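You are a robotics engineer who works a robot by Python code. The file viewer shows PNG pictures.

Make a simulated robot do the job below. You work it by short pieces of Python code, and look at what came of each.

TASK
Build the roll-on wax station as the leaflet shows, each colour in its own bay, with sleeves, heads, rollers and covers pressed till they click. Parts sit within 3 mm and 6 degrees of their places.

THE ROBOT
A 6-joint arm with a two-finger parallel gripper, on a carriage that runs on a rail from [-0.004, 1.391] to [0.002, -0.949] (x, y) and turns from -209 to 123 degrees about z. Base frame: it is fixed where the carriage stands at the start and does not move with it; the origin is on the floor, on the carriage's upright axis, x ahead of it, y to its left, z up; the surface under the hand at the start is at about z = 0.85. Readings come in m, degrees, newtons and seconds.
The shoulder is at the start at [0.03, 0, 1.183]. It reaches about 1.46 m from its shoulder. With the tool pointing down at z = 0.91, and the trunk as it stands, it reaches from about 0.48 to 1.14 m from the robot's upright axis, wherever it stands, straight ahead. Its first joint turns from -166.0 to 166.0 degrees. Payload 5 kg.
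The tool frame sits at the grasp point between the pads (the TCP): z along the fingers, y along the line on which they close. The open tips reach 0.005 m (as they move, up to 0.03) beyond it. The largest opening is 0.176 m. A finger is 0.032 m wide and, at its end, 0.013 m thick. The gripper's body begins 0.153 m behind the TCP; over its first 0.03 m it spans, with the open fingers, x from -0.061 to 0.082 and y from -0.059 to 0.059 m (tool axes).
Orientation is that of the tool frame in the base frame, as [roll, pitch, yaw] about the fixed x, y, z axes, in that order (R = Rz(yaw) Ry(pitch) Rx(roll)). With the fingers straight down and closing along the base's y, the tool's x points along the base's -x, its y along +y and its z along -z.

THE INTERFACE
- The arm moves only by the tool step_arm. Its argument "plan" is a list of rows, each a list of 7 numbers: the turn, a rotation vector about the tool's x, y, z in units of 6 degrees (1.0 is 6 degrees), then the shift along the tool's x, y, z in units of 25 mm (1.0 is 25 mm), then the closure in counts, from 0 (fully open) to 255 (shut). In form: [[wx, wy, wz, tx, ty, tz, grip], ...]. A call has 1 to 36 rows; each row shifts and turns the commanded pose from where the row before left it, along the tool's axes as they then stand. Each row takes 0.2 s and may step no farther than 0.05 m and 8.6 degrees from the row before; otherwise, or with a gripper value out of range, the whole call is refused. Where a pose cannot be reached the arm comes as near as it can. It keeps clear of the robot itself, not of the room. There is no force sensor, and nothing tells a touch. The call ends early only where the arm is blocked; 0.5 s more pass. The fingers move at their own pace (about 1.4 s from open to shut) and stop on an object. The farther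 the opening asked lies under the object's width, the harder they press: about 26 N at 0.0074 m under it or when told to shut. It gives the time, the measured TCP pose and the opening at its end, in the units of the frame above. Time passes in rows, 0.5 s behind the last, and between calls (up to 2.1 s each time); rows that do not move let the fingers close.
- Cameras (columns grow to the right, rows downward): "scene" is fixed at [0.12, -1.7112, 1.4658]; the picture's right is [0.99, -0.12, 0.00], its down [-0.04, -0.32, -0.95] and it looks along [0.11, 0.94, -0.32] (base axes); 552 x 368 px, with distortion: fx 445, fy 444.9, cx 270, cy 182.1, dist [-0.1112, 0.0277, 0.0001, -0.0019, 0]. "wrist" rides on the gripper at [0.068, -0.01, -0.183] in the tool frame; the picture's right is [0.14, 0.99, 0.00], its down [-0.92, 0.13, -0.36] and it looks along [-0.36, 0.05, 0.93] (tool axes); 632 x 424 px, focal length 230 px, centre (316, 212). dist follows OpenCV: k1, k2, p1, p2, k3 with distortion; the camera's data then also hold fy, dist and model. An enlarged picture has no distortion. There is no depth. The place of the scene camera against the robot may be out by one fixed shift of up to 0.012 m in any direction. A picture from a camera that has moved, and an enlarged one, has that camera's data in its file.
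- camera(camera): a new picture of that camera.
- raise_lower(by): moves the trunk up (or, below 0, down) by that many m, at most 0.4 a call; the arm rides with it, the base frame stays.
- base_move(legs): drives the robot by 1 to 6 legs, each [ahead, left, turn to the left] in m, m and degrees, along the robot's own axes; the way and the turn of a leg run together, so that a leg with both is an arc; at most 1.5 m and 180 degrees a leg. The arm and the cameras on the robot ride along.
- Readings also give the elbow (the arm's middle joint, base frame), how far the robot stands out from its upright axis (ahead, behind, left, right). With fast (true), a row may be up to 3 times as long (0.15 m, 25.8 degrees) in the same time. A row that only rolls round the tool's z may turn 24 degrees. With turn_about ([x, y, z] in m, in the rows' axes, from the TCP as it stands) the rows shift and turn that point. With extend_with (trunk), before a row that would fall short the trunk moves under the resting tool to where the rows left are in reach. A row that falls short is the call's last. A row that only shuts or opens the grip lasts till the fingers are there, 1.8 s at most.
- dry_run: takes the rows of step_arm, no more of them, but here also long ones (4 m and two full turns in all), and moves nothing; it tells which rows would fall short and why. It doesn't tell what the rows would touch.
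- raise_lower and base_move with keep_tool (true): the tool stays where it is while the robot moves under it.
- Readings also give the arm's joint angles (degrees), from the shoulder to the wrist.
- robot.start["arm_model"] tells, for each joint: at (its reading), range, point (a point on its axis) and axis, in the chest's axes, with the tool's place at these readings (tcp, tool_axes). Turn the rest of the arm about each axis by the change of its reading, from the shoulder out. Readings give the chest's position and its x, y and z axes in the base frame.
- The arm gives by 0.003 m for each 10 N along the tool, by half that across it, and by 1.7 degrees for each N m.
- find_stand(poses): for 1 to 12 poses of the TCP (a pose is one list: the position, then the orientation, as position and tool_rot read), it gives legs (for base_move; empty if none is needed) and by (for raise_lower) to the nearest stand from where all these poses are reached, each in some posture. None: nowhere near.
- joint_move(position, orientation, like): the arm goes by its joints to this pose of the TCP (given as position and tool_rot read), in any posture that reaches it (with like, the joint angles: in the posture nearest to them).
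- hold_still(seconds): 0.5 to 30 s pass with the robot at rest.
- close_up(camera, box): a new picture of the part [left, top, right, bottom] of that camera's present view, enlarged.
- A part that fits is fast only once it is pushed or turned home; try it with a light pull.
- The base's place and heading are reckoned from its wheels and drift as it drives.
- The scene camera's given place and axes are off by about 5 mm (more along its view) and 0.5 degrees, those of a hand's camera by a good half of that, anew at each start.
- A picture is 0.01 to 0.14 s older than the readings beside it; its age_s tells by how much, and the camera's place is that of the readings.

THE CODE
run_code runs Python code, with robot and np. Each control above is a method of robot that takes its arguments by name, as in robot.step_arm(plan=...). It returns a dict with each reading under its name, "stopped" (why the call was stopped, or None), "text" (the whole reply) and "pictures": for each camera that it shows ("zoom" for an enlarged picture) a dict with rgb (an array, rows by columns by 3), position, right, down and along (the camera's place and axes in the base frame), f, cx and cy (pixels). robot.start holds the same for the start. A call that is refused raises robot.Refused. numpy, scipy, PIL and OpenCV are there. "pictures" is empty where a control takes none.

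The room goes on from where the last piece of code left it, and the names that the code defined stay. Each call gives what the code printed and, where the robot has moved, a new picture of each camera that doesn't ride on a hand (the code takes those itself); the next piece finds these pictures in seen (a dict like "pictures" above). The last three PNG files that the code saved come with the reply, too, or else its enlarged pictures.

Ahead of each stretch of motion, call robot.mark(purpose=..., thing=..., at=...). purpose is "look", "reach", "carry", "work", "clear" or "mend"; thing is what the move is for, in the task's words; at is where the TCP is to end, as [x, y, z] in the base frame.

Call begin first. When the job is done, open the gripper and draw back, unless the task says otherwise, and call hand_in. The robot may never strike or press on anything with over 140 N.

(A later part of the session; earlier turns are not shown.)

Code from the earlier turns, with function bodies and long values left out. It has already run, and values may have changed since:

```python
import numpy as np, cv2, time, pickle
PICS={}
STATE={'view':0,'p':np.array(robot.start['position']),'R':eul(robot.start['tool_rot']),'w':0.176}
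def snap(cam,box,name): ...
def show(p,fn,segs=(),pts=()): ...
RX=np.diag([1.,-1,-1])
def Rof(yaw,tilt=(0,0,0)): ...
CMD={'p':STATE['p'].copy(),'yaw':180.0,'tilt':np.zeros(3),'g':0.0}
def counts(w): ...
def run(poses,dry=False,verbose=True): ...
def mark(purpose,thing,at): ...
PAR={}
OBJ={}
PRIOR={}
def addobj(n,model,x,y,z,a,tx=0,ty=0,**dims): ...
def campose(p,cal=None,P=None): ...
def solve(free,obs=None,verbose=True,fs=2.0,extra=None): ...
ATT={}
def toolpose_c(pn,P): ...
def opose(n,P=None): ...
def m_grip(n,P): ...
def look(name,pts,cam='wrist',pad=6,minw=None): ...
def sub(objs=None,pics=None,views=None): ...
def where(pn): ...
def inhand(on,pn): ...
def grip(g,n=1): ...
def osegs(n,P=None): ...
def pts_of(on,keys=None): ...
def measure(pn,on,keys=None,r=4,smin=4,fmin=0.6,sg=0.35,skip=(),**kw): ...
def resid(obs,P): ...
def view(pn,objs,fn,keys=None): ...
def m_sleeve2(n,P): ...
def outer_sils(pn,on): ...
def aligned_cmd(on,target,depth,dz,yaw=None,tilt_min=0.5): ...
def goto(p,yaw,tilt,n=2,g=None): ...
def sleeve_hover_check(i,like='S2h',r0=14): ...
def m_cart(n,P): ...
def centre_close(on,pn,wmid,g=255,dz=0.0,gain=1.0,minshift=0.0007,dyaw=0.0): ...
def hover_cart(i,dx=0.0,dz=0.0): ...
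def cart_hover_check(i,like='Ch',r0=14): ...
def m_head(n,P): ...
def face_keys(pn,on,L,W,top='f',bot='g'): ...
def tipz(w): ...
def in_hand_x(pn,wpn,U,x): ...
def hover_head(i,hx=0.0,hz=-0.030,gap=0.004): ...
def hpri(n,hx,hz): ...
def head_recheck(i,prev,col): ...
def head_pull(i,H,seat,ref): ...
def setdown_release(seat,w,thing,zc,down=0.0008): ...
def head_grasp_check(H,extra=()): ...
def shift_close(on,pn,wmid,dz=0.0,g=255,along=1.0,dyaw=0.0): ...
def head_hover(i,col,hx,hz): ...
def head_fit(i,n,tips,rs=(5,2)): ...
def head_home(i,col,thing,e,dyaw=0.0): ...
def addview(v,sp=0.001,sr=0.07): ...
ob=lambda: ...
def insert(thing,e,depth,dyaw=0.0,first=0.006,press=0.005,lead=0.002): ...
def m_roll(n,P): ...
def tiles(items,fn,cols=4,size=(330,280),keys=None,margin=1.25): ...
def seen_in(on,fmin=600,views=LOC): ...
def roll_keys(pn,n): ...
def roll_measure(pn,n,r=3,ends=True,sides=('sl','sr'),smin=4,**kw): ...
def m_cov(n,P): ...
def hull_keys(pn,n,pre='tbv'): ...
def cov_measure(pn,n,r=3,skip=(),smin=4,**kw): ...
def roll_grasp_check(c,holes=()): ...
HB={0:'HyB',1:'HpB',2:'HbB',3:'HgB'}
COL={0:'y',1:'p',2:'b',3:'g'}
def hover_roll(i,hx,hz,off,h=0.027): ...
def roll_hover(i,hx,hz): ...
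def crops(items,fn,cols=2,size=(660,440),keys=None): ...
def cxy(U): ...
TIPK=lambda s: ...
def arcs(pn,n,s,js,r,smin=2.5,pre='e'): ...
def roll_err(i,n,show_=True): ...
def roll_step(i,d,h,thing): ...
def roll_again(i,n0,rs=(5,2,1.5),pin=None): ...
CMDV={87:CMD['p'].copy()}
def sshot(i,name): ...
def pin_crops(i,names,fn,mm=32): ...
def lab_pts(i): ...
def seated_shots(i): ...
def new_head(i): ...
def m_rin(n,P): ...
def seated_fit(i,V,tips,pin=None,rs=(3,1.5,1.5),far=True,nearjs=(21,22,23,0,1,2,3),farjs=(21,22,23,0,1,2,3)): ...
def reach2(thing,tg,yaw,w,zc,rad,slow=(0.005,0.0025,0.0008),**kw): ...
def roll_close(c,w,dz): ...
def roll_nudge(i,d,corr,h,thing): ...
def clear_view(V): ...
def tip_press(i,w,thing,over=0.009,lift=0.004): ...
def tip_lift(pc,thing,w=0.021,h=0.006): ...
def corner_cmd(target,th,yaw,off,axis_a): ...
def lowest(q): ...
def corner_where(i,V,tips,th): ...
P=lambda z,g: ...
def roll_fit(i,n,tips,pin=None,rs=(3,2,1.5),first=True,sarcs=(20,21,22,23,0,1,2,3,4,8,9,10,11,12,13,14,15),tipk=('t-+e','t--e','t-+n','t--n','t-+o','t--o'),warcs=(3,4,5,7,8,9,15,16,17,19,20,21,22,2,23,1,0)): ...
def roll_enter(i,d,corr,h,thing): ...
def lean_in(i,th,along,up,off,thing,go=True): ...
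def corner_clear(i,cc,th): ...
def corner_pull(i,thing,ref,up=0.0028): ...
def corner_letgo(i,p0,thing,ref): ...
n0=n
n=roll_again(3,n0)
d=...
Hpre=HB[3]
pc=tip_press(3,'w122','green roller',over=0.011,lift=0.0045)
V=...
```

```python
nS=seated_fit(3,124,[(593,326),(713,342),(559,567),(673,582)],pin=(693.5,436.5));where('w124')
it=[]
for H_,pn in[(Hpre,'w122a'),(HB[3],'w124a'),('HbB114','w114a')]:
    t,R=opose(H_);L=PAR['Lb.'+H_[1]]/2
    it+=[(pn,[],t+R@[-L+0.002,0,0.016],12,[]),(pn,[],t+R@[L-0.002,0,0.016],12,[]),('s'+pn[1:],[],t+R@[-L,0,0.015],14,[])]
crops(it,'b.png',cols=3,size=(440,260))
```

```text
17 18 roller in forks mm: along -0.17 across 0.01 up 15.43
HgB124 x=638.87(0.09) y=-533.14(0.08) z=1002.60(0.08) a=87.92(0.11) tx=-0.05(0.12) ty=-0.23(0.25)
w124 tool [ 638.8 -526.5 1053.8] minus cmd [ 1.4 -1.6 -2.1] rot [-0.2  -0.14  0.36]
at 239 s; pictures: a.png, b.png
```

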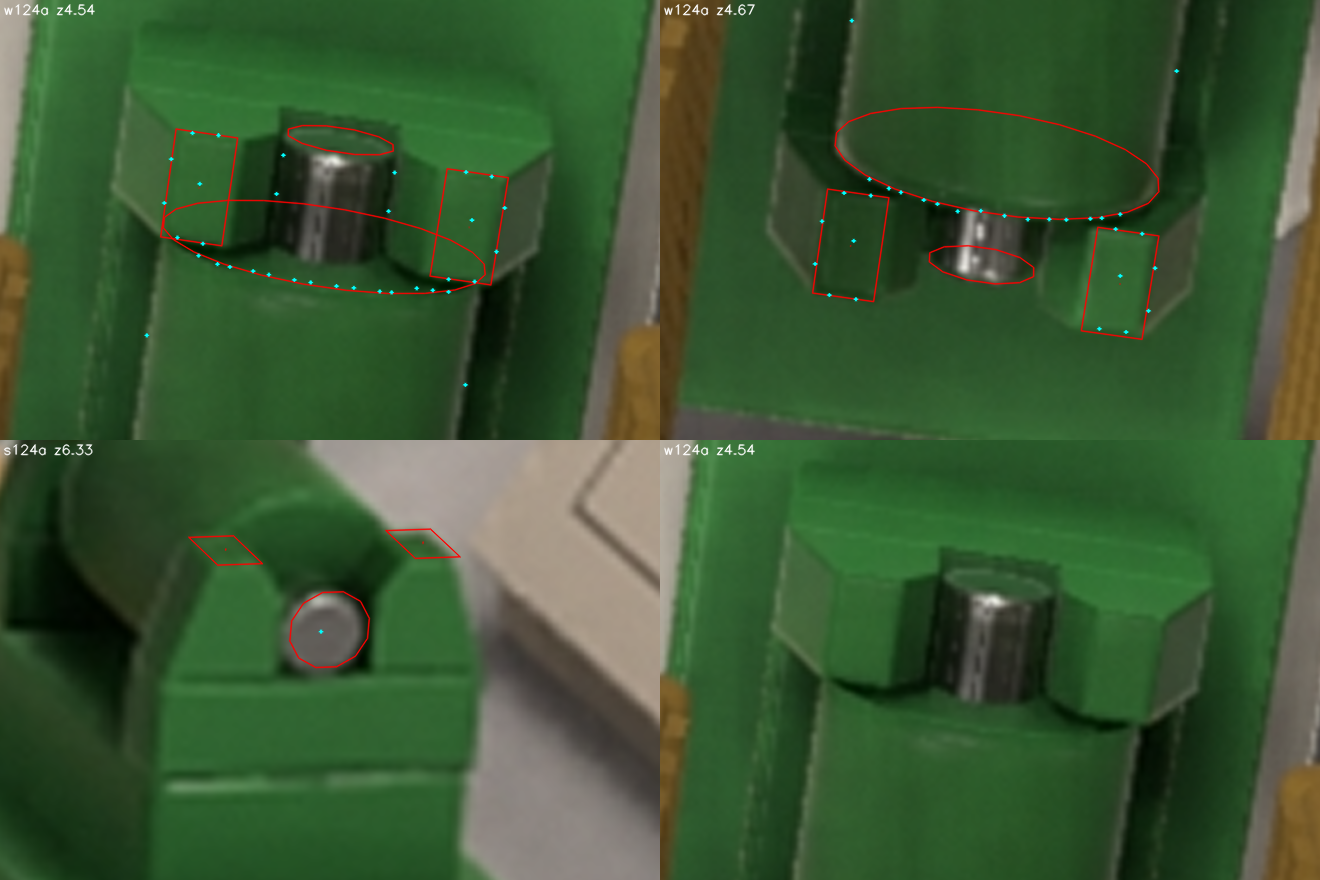

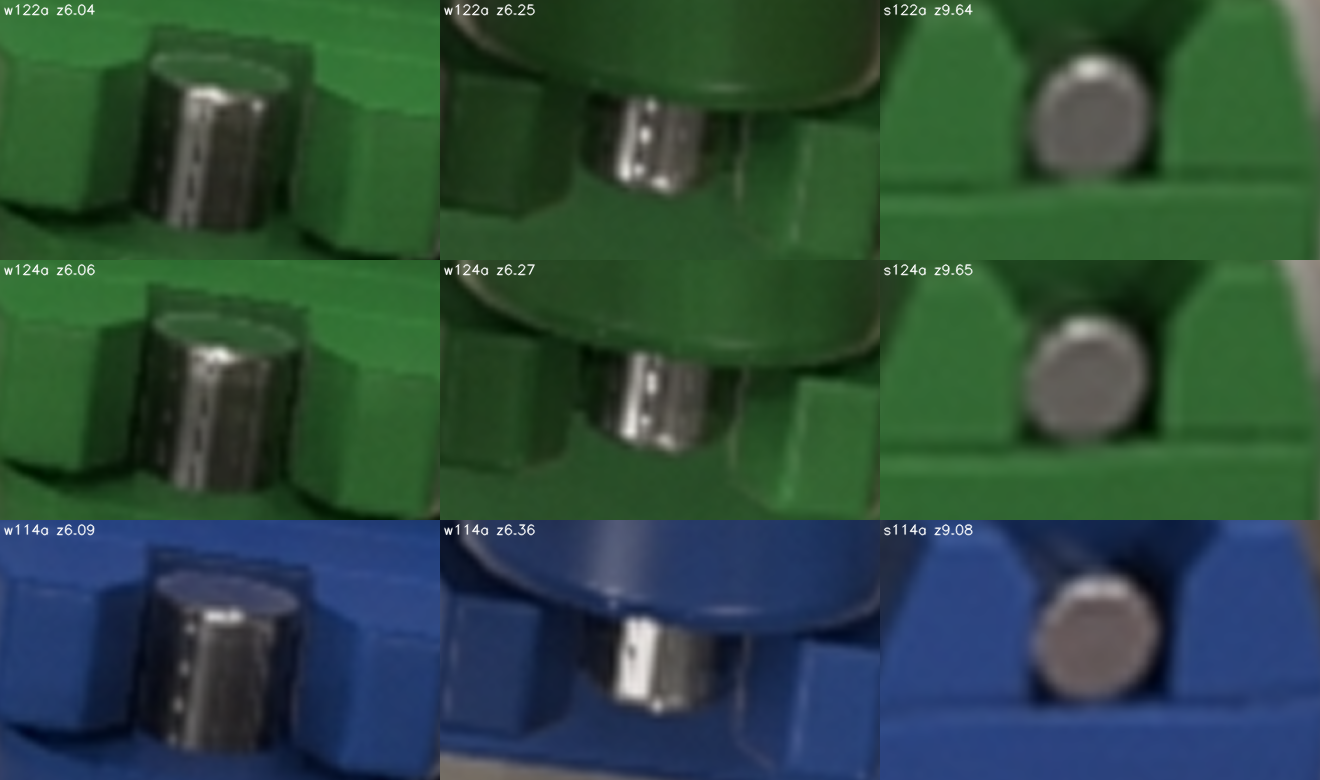

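```python
def lean_in(i,th,along,up,off,thing,go=True):
    t,R=opose(HB[i]);tg,tl=corner_cmd(t+R@[along,0,up],th,268,off,PAR[HB[i]+'.a']);ax=tl/th
    Rh=Rof(CMD['yaw'],CMD['tilt'])@RX;c0=R.T@(CMD['p']+off+Rh@np.array([PAR['G.hw'],0,-tipz(0.012)])-t);k=int(np.ceil(th/7.5));pl=[]
    for s in np.linspace(0,1,k+1)[1:]:
        c=c0+(np.array([along,0,up+0.009])-c0)*[s,s,s*s];q,tt=corner_cmd(t+R@c,th*s,268,off,PAR[HB[i]+'.a']);pl.append((q,268,tt,CMD['g']))
    pl+=[(tg+[0,0,s],268,tl,CMD['g']) for s in(0.0045,0.0015,0)]
    for q in pl:
        Rh=Rof(q[1],q[2])@RX;print([((R.T@(q[0]+off+Rh@np.array([s*PAR['G.hw'],0,-tipz(0.021)])-t))*1000).round(1).tolist() for s in(1,-1)],np.round(q[2][0],1))
    txt=run(pl,dry=True);print(txt)
    if go and txt=='every row is in reach':
        mark('reach',thing,tg);run(pl);V=seated_shots(i);addobj('Gn',m_grip,0,0,0,0,w=STATE['w'],tip=tipz(STATE['w'])+0.0004);ATT['Gn']='w%d'%V;view('s%da'%V,[HB[i],'Gn'],'c.png',['t-','t+','tip','side']);return V
V=lean_in(3,42,-0.0008,0.0118,np.array([0.0016,-0.0011,-0.0011]),'green roller')
```

```text
[[-7.2, 0.1, 23.2], [24.0, 0.1, 27.0]] 7.0
[[-5.8, 0.0, 22.9], [24.7, 0.1, 30.6]] 14.0
[[-4.4, 0.0, 22.5], [25.0, 0.0, 33.8]] 21.0
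[[-3.0, 0.0, 21.9], [24.8, 0.0, 36.7]] 28.0
[[-1.6, 0.0, 21.1], [24.2, -0.0, 39.2]] 35.0
[[-0.2, 0.0, 20.1], [23.2, -0.0, 41.2]] 42.0
[[-0.2, -0.0, 15.6], [23.2, -0.1, 36.7]] 42.0
[[-0.2, -0.0, 12.6], [23.2, -0.0, 33.7]] 42.0
[[-0.2, 0.0, 11.1], [23.2, -0.0, 32.2]] 42.0
every row is in reach
v125 t=240.8 stopped: None pos [ 0.6378 -0.54    1.0446] meas-cmd mm [ 0.9 -0.2 -2.2] rot err [-0.   -0.02  0.05] w 0.0208 j [51.8, 54.8, 0.0, 69.4, 25.5, 90.2, -147.8] chest [0.0009, 0.0005, 1.1838]
at 241 s; pictures: scene, b.png, c.png
```

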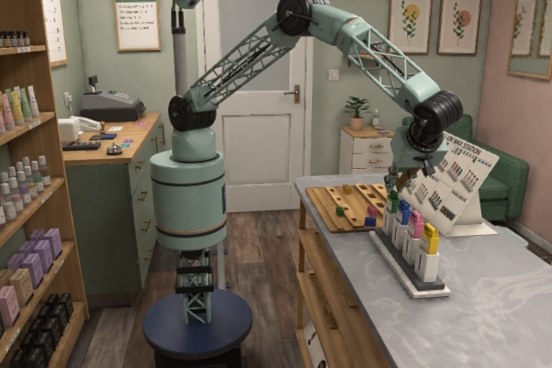

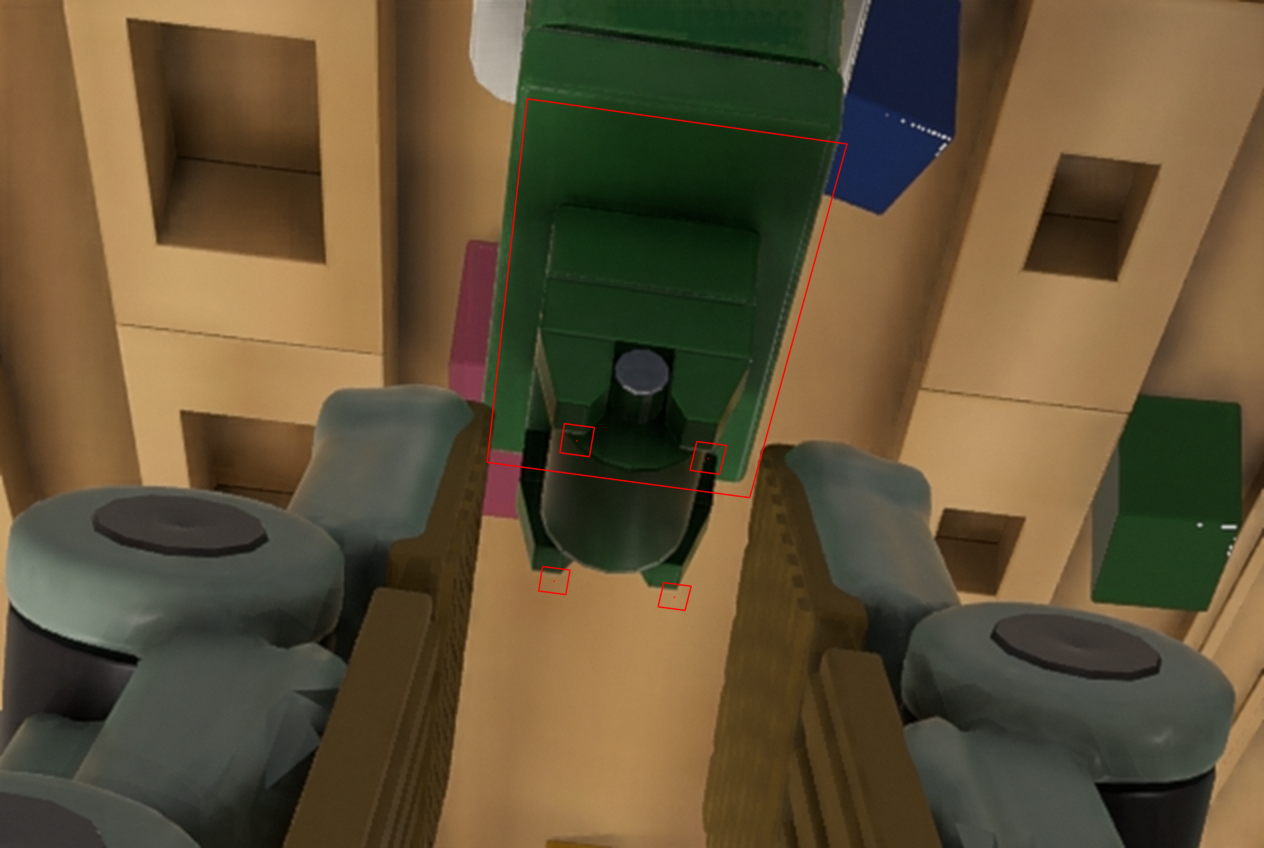

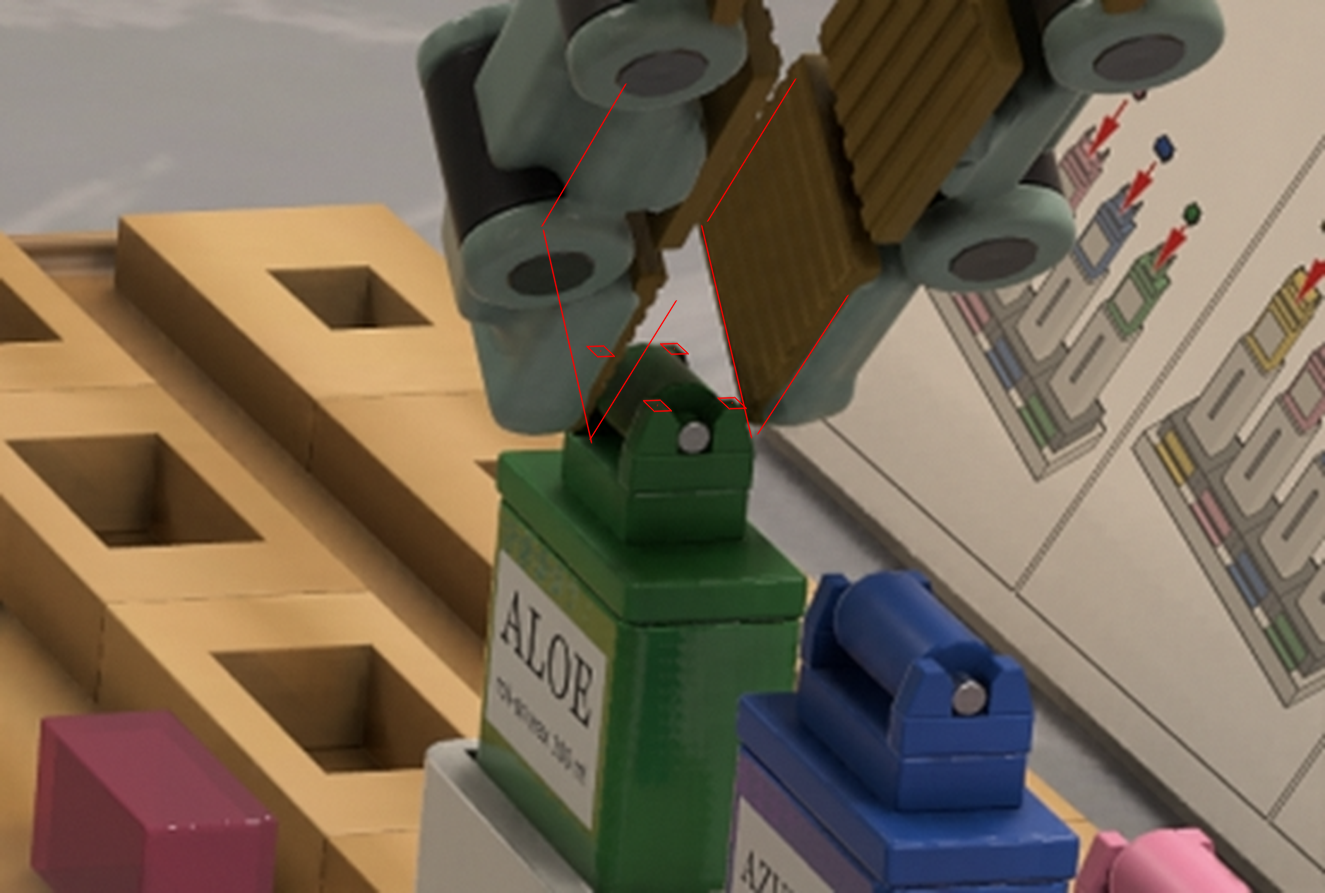

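```python
cc=corner_where(3,125,[(571,418),(700,435),(548,559),(664,574)],42)
print(measure('w125a','rowH',['h0'],r=5),measure('w125a','rowC',['h0'],r=5),measure('s125a','Gn',['sideLf','sideLb','tipL','sideRf'],r=3,smin=2))
solve(addview(125),sub(views=[125]));where('w125')
tt,Rt=toolpose_c('w125',PAR);t,R=opose(HB[3]);cc=R.T@(tt+Rt@RX@np.array([PAR['G.hw'],0,-tipz(0.012)])-t);print(cc*1000,corner_clear(3,cc,42))
view('w125a',[HB[3],'rowH','rowC'],'b.png',['f','t','g-l','h0']);view('s125a',[HB[3],'Gn'],'c.png',['t-','t+','tip','side'])
```

```text
n 17 median px 0.19 rms 0.5 bad []
w125 tool [ 638.4 -540.9 1045.9] minus cmd [ 1.5 -1.1 -1. ] rot [-0.02 -0.03 -0.01]
low corner when shut (along, across, up) [-0.8  0.1 11.9] other [22.6  0.1 33. ]
['h0+w', 'h0-l', 'h0-w', 'h0+l'] ['h0+w', 'h0-l', 'h0-w', 'h0+l'] ['sideLb', 'tipL']
n 25 median px 0.17 rms 0.41 bad []
w125 tool [ 638.4 -540.9 1045.9] minus cmd [ 1.5 -1.1 -1. ] rot [ 0.04 -0.04  0.15]
pad over the prong tips mm: far 1.0 near 1.3; corner under the axis 3.4
[-0.7562  0.1039 11.9115] True
at 241 s; pictures: b.png, c.png
```

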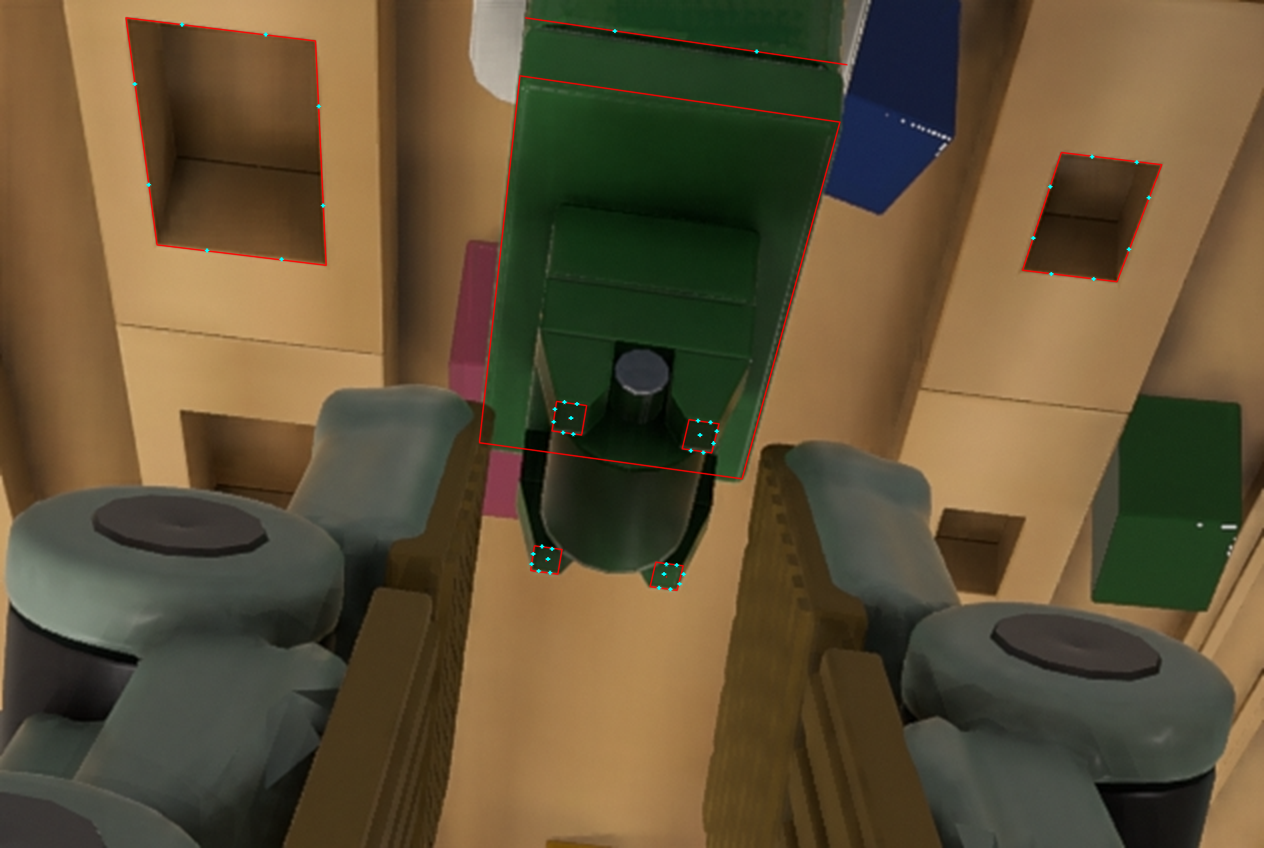

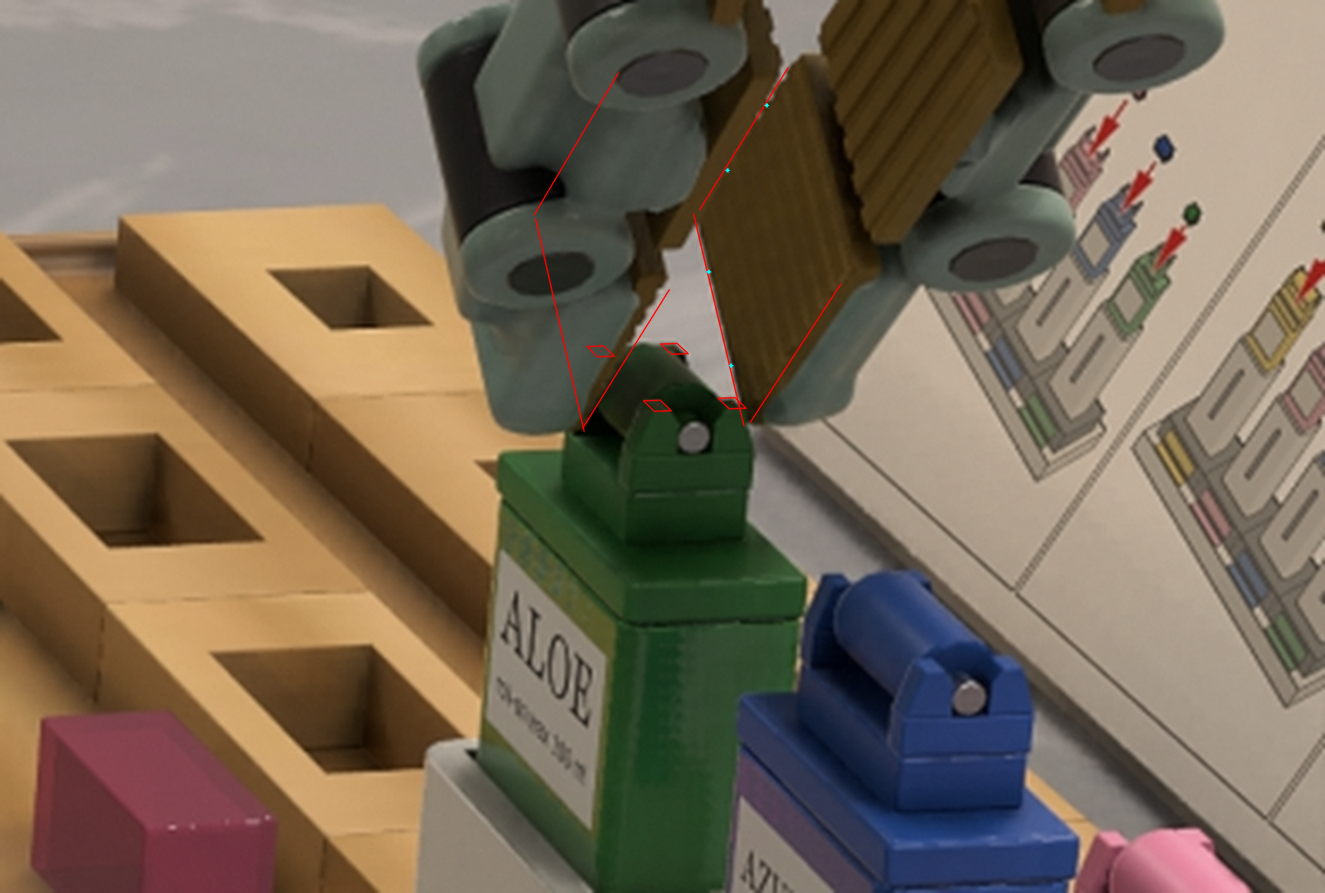

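```python
p0=corner_pull(3,'green roller','s125a',up=0.0026)
```

```text
v126 t=242.0 stopped: None pos [ 0.6371 -0.5397  1.0483] meas-cmd mm [ 0.2  0.1 -1.1] rot err [-0.1  -0.02  0.05] w 0.012 j [51.8, 54.7, 0.0, 69.4, 25.5, 90.3, -147.7] chest [0.0009, 0.0006, 1.1838]
label (array([0.07, 2.43]), 0.92)
at 242 s; pictures: scene, c.png, b.png
```

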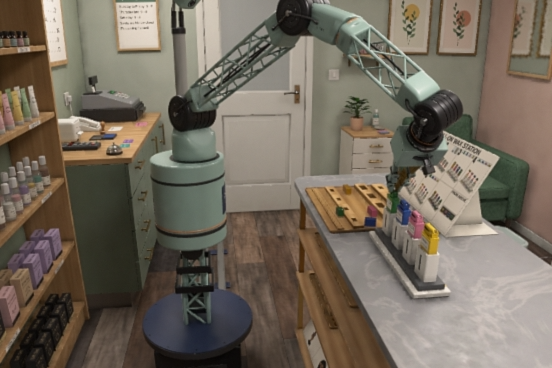

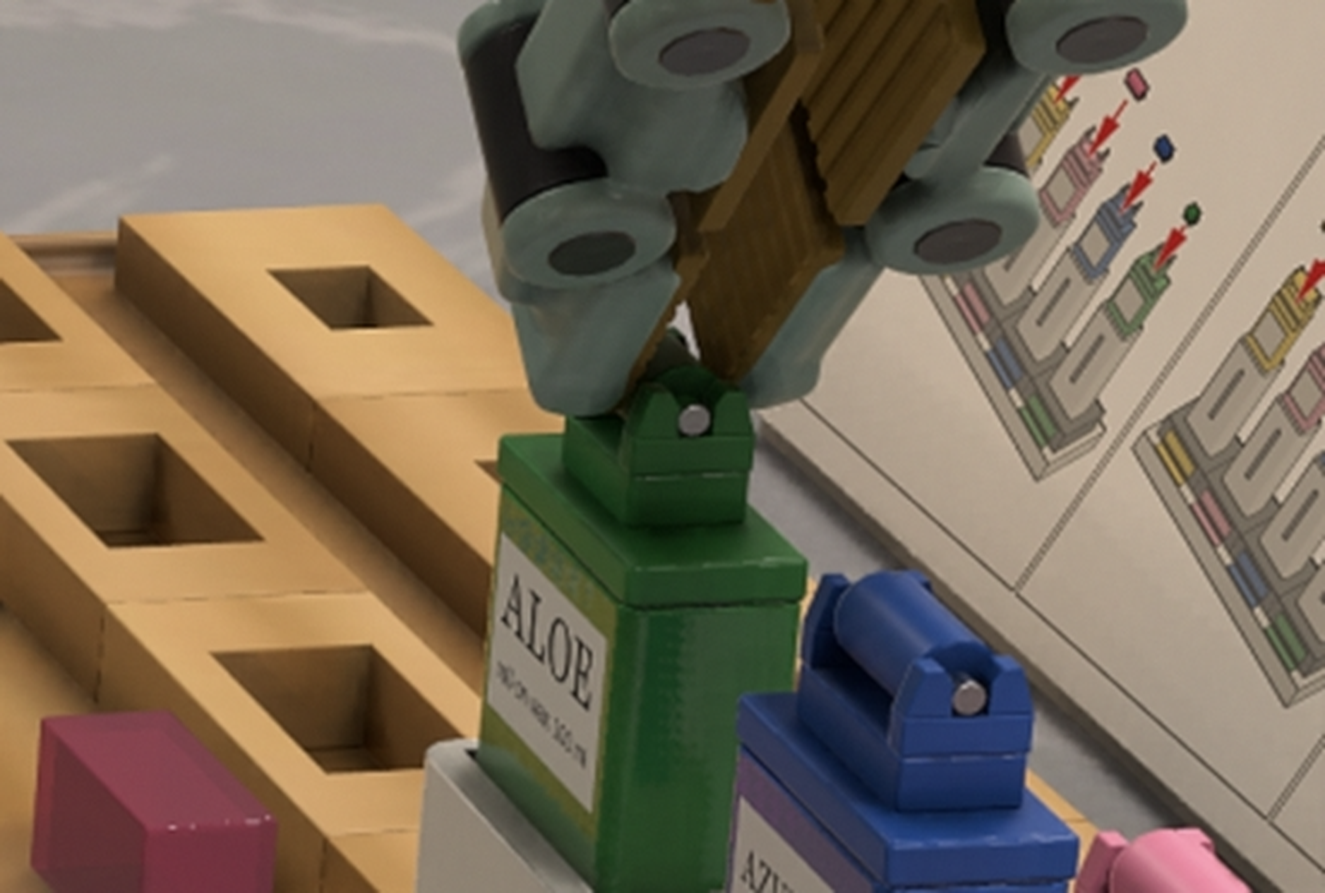

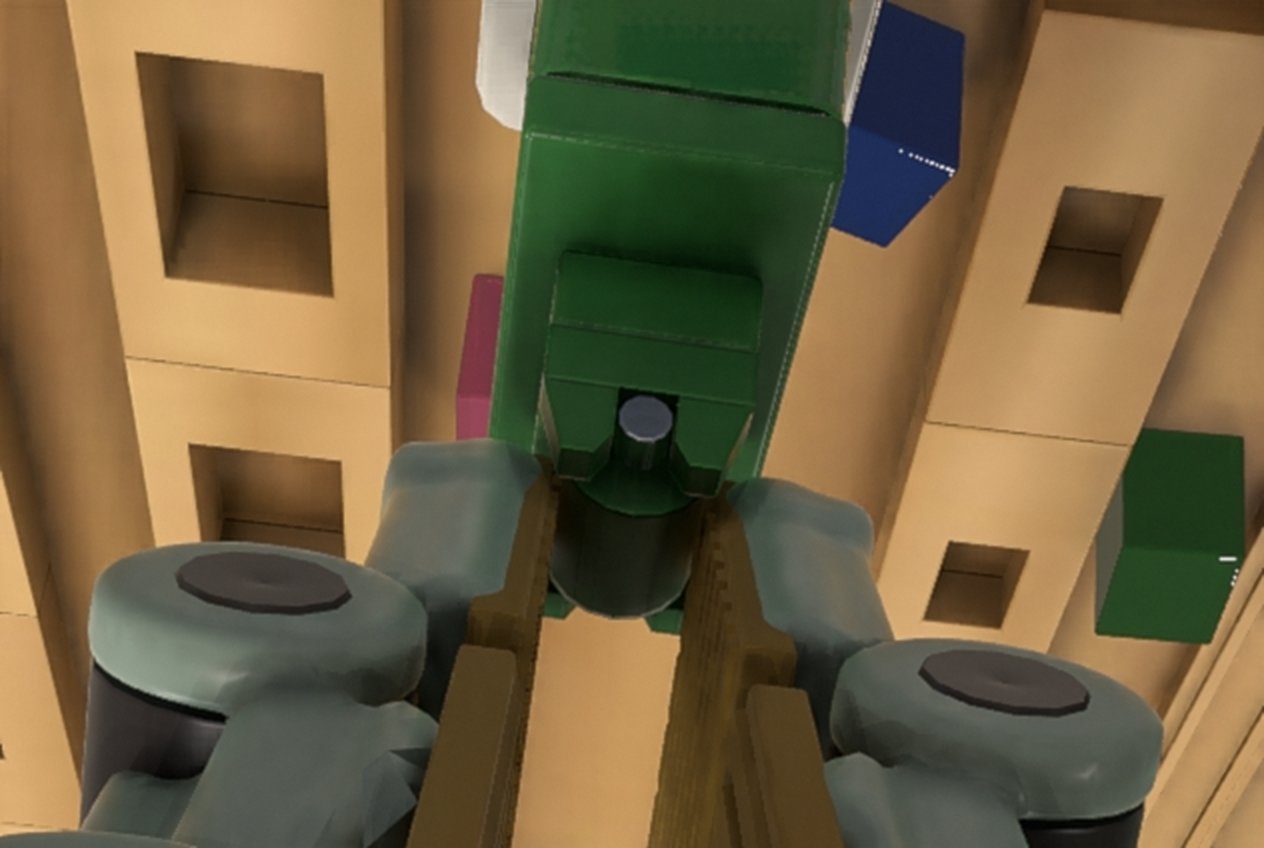

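```python
corner_letgo(3,p0,'green roller','s125a')
def cov_grasp_check(c,extra=()):
    n='V'+c;V=STATE['view'];w='w%d'%V;snap('wrist',None,w);t=opose(n)[0];look(w+'a',pts_of(n,['t','b']));fv=addview(V)
    for j,(o,h) in enumerate(extra): look(w+'x%d'%j,pts_of(o,[h]),minw=105)
    for rr in(14,5,2):
        m=measure(w+'a',n,hull_keys(w+'a',n,'tb'),r=rr,prior=rr<10,smin=3)
        for j,(o,h) in enumerate(extra): measure(w+'x%d'%j,o,[h],r=rr,smin=3)
        solve(fv,sub(views=[V]),fs=max(2,rr),verbose=rr==2)
    print(m);where(w);inhand(n,w);view(w+'a',[n],'b.png');show(w,'a.png')
    sn='s%da'%V;look(sn,np.r_[pts_of(n,['b']),[t+[0,0,0.02]]],'scene',minw=56,pad=2);addobj('Gn',m_grip,0,0,0,0,w=STATE['w'],tip=tipz(STATE['w'])+0.0004);ATT['Gn']=w;view(sn,[n,'Gn'],'c.png',['t','b','v','side'])
t=opose('Vg')[0];tg=np.r_[t[:2],0.8720+tipz(0.031)]-np.array([0.0001,-0.0019,-0.0004])
reach2('green cover',tg,180+PAR['Vg.a']-0.3,0.031,1.075,rad=(0.012,0.11),slow=(0.004,0.001),turn=(0.07,0.68))
cov_grasp_check('g',[('rowH','h0'),('rowC','h1')])
```

```text
v127 t=243.2 stopped: None pos [ 0.639  -0.5412  1.044 ] meas-cmd mm [ 2.1 -1.4 -2. ] rot err [-0.   -0.02  0.05] w 0.0208 j [51.8, 54.9, 0.0, 69.4, 25.5, 90.3, -147.8] chest [0.0009, 0.0006, 1.1838]
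label (array([-0.02,  0.1 ]), 0.96)
v128 t=246.6 stopped: None pos [ 0.54   -0.3069  0.9014] meas-cmd mm [-1.1 -0.9 -0.7] rot err [-0.11  0.19  0.07] w 0.0307 j [30.9, 37.0, 0.0, 127.4, -0.7, 15.7, -123.3] chest [0.001, 0.0006, 1.1838]
n 12 median px 0.25 rms 0.5 bad []
['t+w', 't-w', 't+l', 'b-l']
w128 tool [ 541.5 -308.1  901.5] minus cmd [ 0.5 -2.1 -0.5] rot [-0.11  0.06  0.09]
Vg in hand frame mm [ -0.2  -0.3 -19.7] yaw -179.79 tilt [0.07 0.11]
at 247 s; pictures: scene, b.png, a.png, c.png
```

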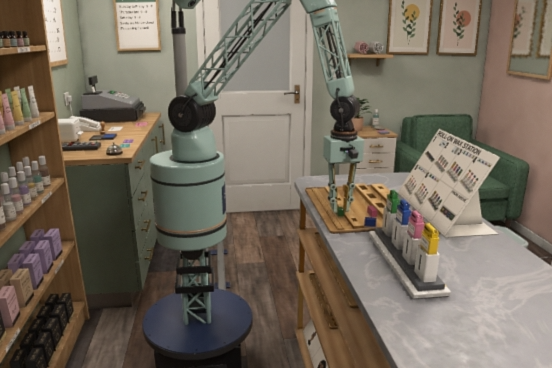

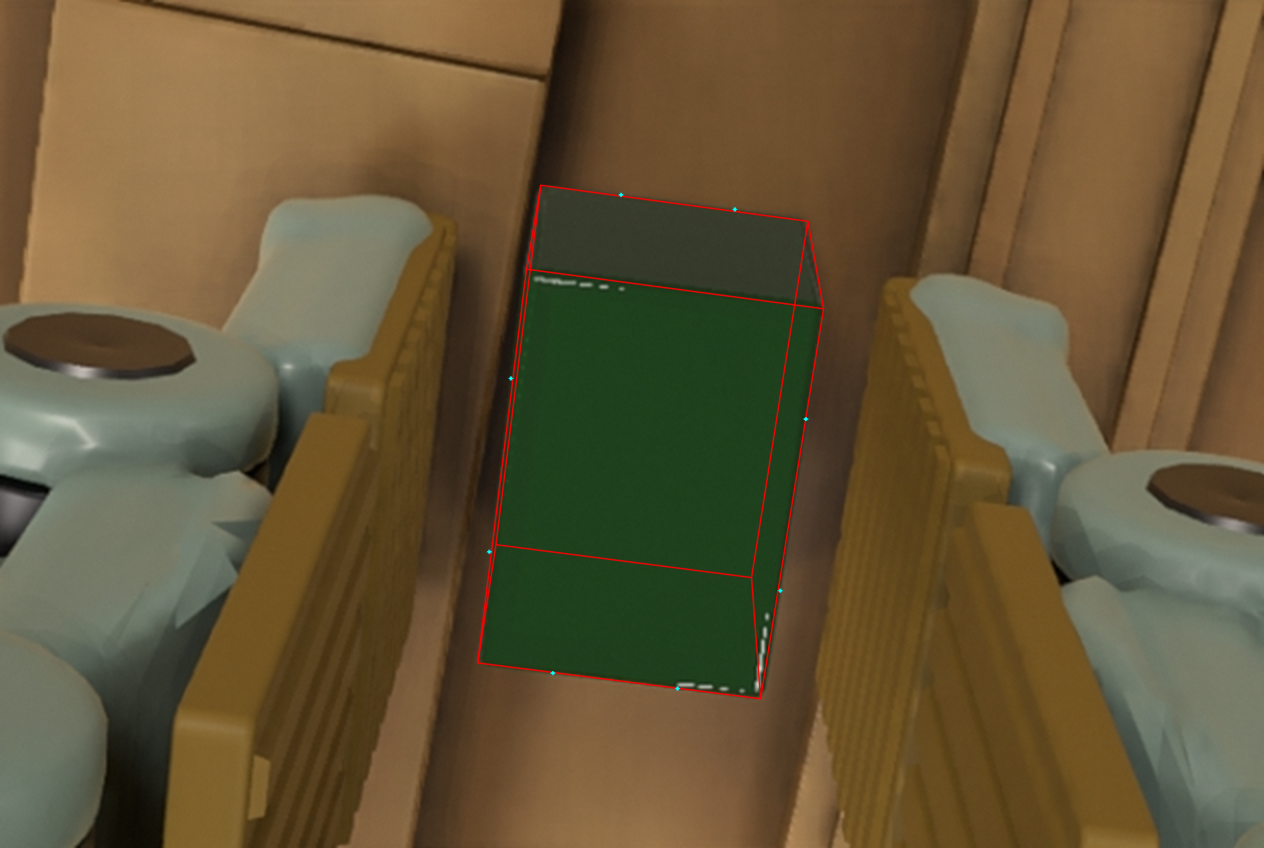

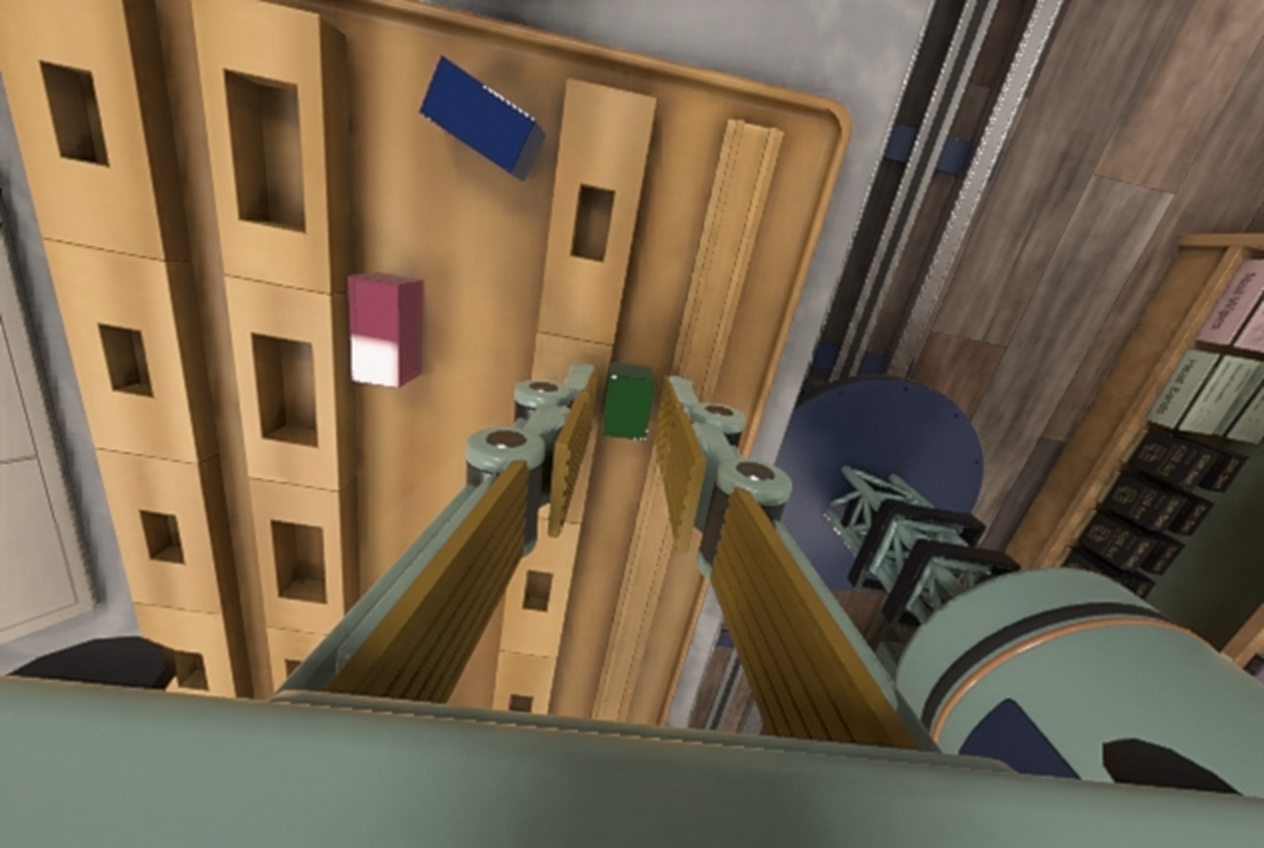

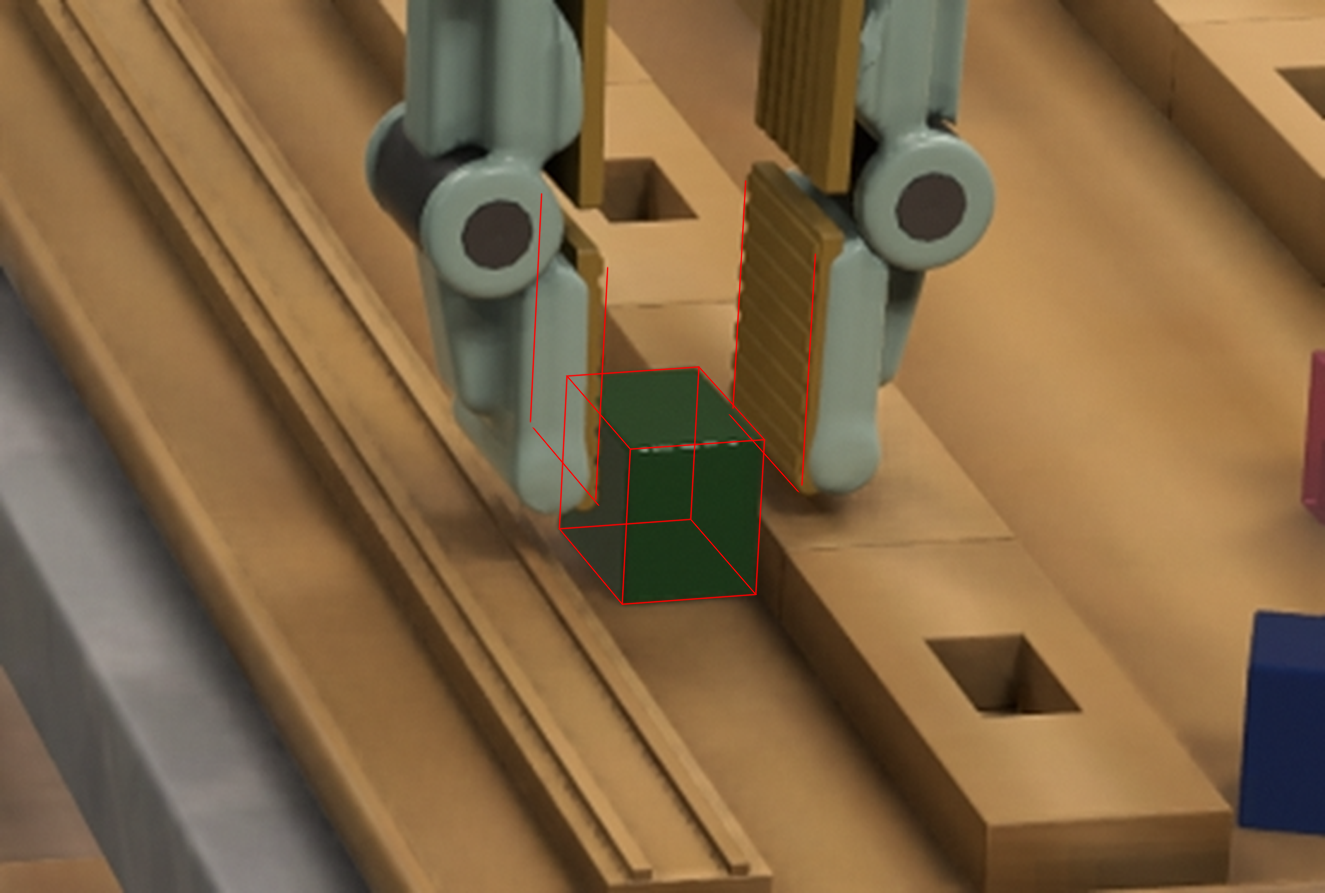

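```python
look('w128b',pts_of('Vb',['t','b']));look('w128p',pts_of('Vp',['t','b']))
run(grip(255));print(STATE['w'])
def hover_cov(i,hx,hz,off,h=0.0222): return opose(HB[i])[0]+[0,hx,h+PAR['V.H']-hz]-np.array(off)
def cov_shots(i,hx=None,hz=None,n0=None):
    c=COL[i];H=HB[i];V=STATE['view'];w='w%d'%V;snap('wrist',None,w);n='V%s%d'%(c,V);sn='s%da'%V;addview(V);CMDV[V]=CMD['p'].copy()
    if n0 is None: addobj(n,m_cov,hx,0,hz,0);hpri(n,hx,hz);PRIOR[n+'.tx']=(0,1.0);PRIOR[n+'.ty']=(0,0.7)
    else:
        OBJ[n]=m_cov
        for k in'x y z a tx ty'.split(): PAR[n+'.'+k]=PAR[n0+'.'+k];PRIOR[n+'.'+k]=(PAR[n0+'.'+k],0.0002 if k in'xyz' else 0.3)
    ATT[n]=w;t=opose(H)[0]
    look(w+'a',np.r_[pts_of(n,['t','b']),pts_of(H,['g-l'])]);look(sn,np.r_[pts_of('CB%d'%i,['o']),[opose('CB%d'%i)[0]+[0,0,0.05]]],'scene',minw=56,pad=2);look(w+'c',pts_of('SB%d'%i,['o-l']),minw=100)
    view(w+'a',[n],'b.png');p=PICS[w+'a'];C,_=campose(p);S=osegs(H);Sn=osegs(n)
    show(w+'a','b.png',[S[k] for k in S if k[0]=='f' or k=='g-l']+[Sn[k] for k in Sn if k[0]=='t' or k=='b+l']);show(sn,'c.png',[S[k] for k in S if k in('f-l','g-l','f+w') or k[:2]=='t-']+list(Sn.values()));return n
hx,hz=-0.0002,-0.0195
if 0.019<STATE['w']<0.023:
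    reach2('green cover',hover_cov(3,hx,hz,[0.0015,-0.0016,0.0003]),267.7,None,1.088,rad=(0.08,0.02),slow=(0.008,0.0045,0.0022,0.0007))
    n=cov_shots(3,hx,hz)
```

```text
v129 t=247.4 stopped: None pos [ 0.5398 -0.3069  0.9015] meas-cmd mm [-1.3 -0.9 -0.6] rot err [-0.11  0.19  0.07] w 0.0211 j [30.9, 37.0, 0.0, 127.4, -0.7, 15.7, -123.3] chest [0.0009, 0.0006, 1.1838]
0.0211
v130 t=251.1 stopped: None pos [ 0.638  -0.5309  1.0683] meas-cmd mm [ 0.6  0.8 -0.7] rot err [0.2  0.09 0.4 ] w 0.0211 j [41.2, 36.8, 0.0, 94.3, 0.1, 49.1, -129.4] chest [0.0009, 0.0006, 1.1838]
at 251 s; pictures: scene, b.png, c.png
```

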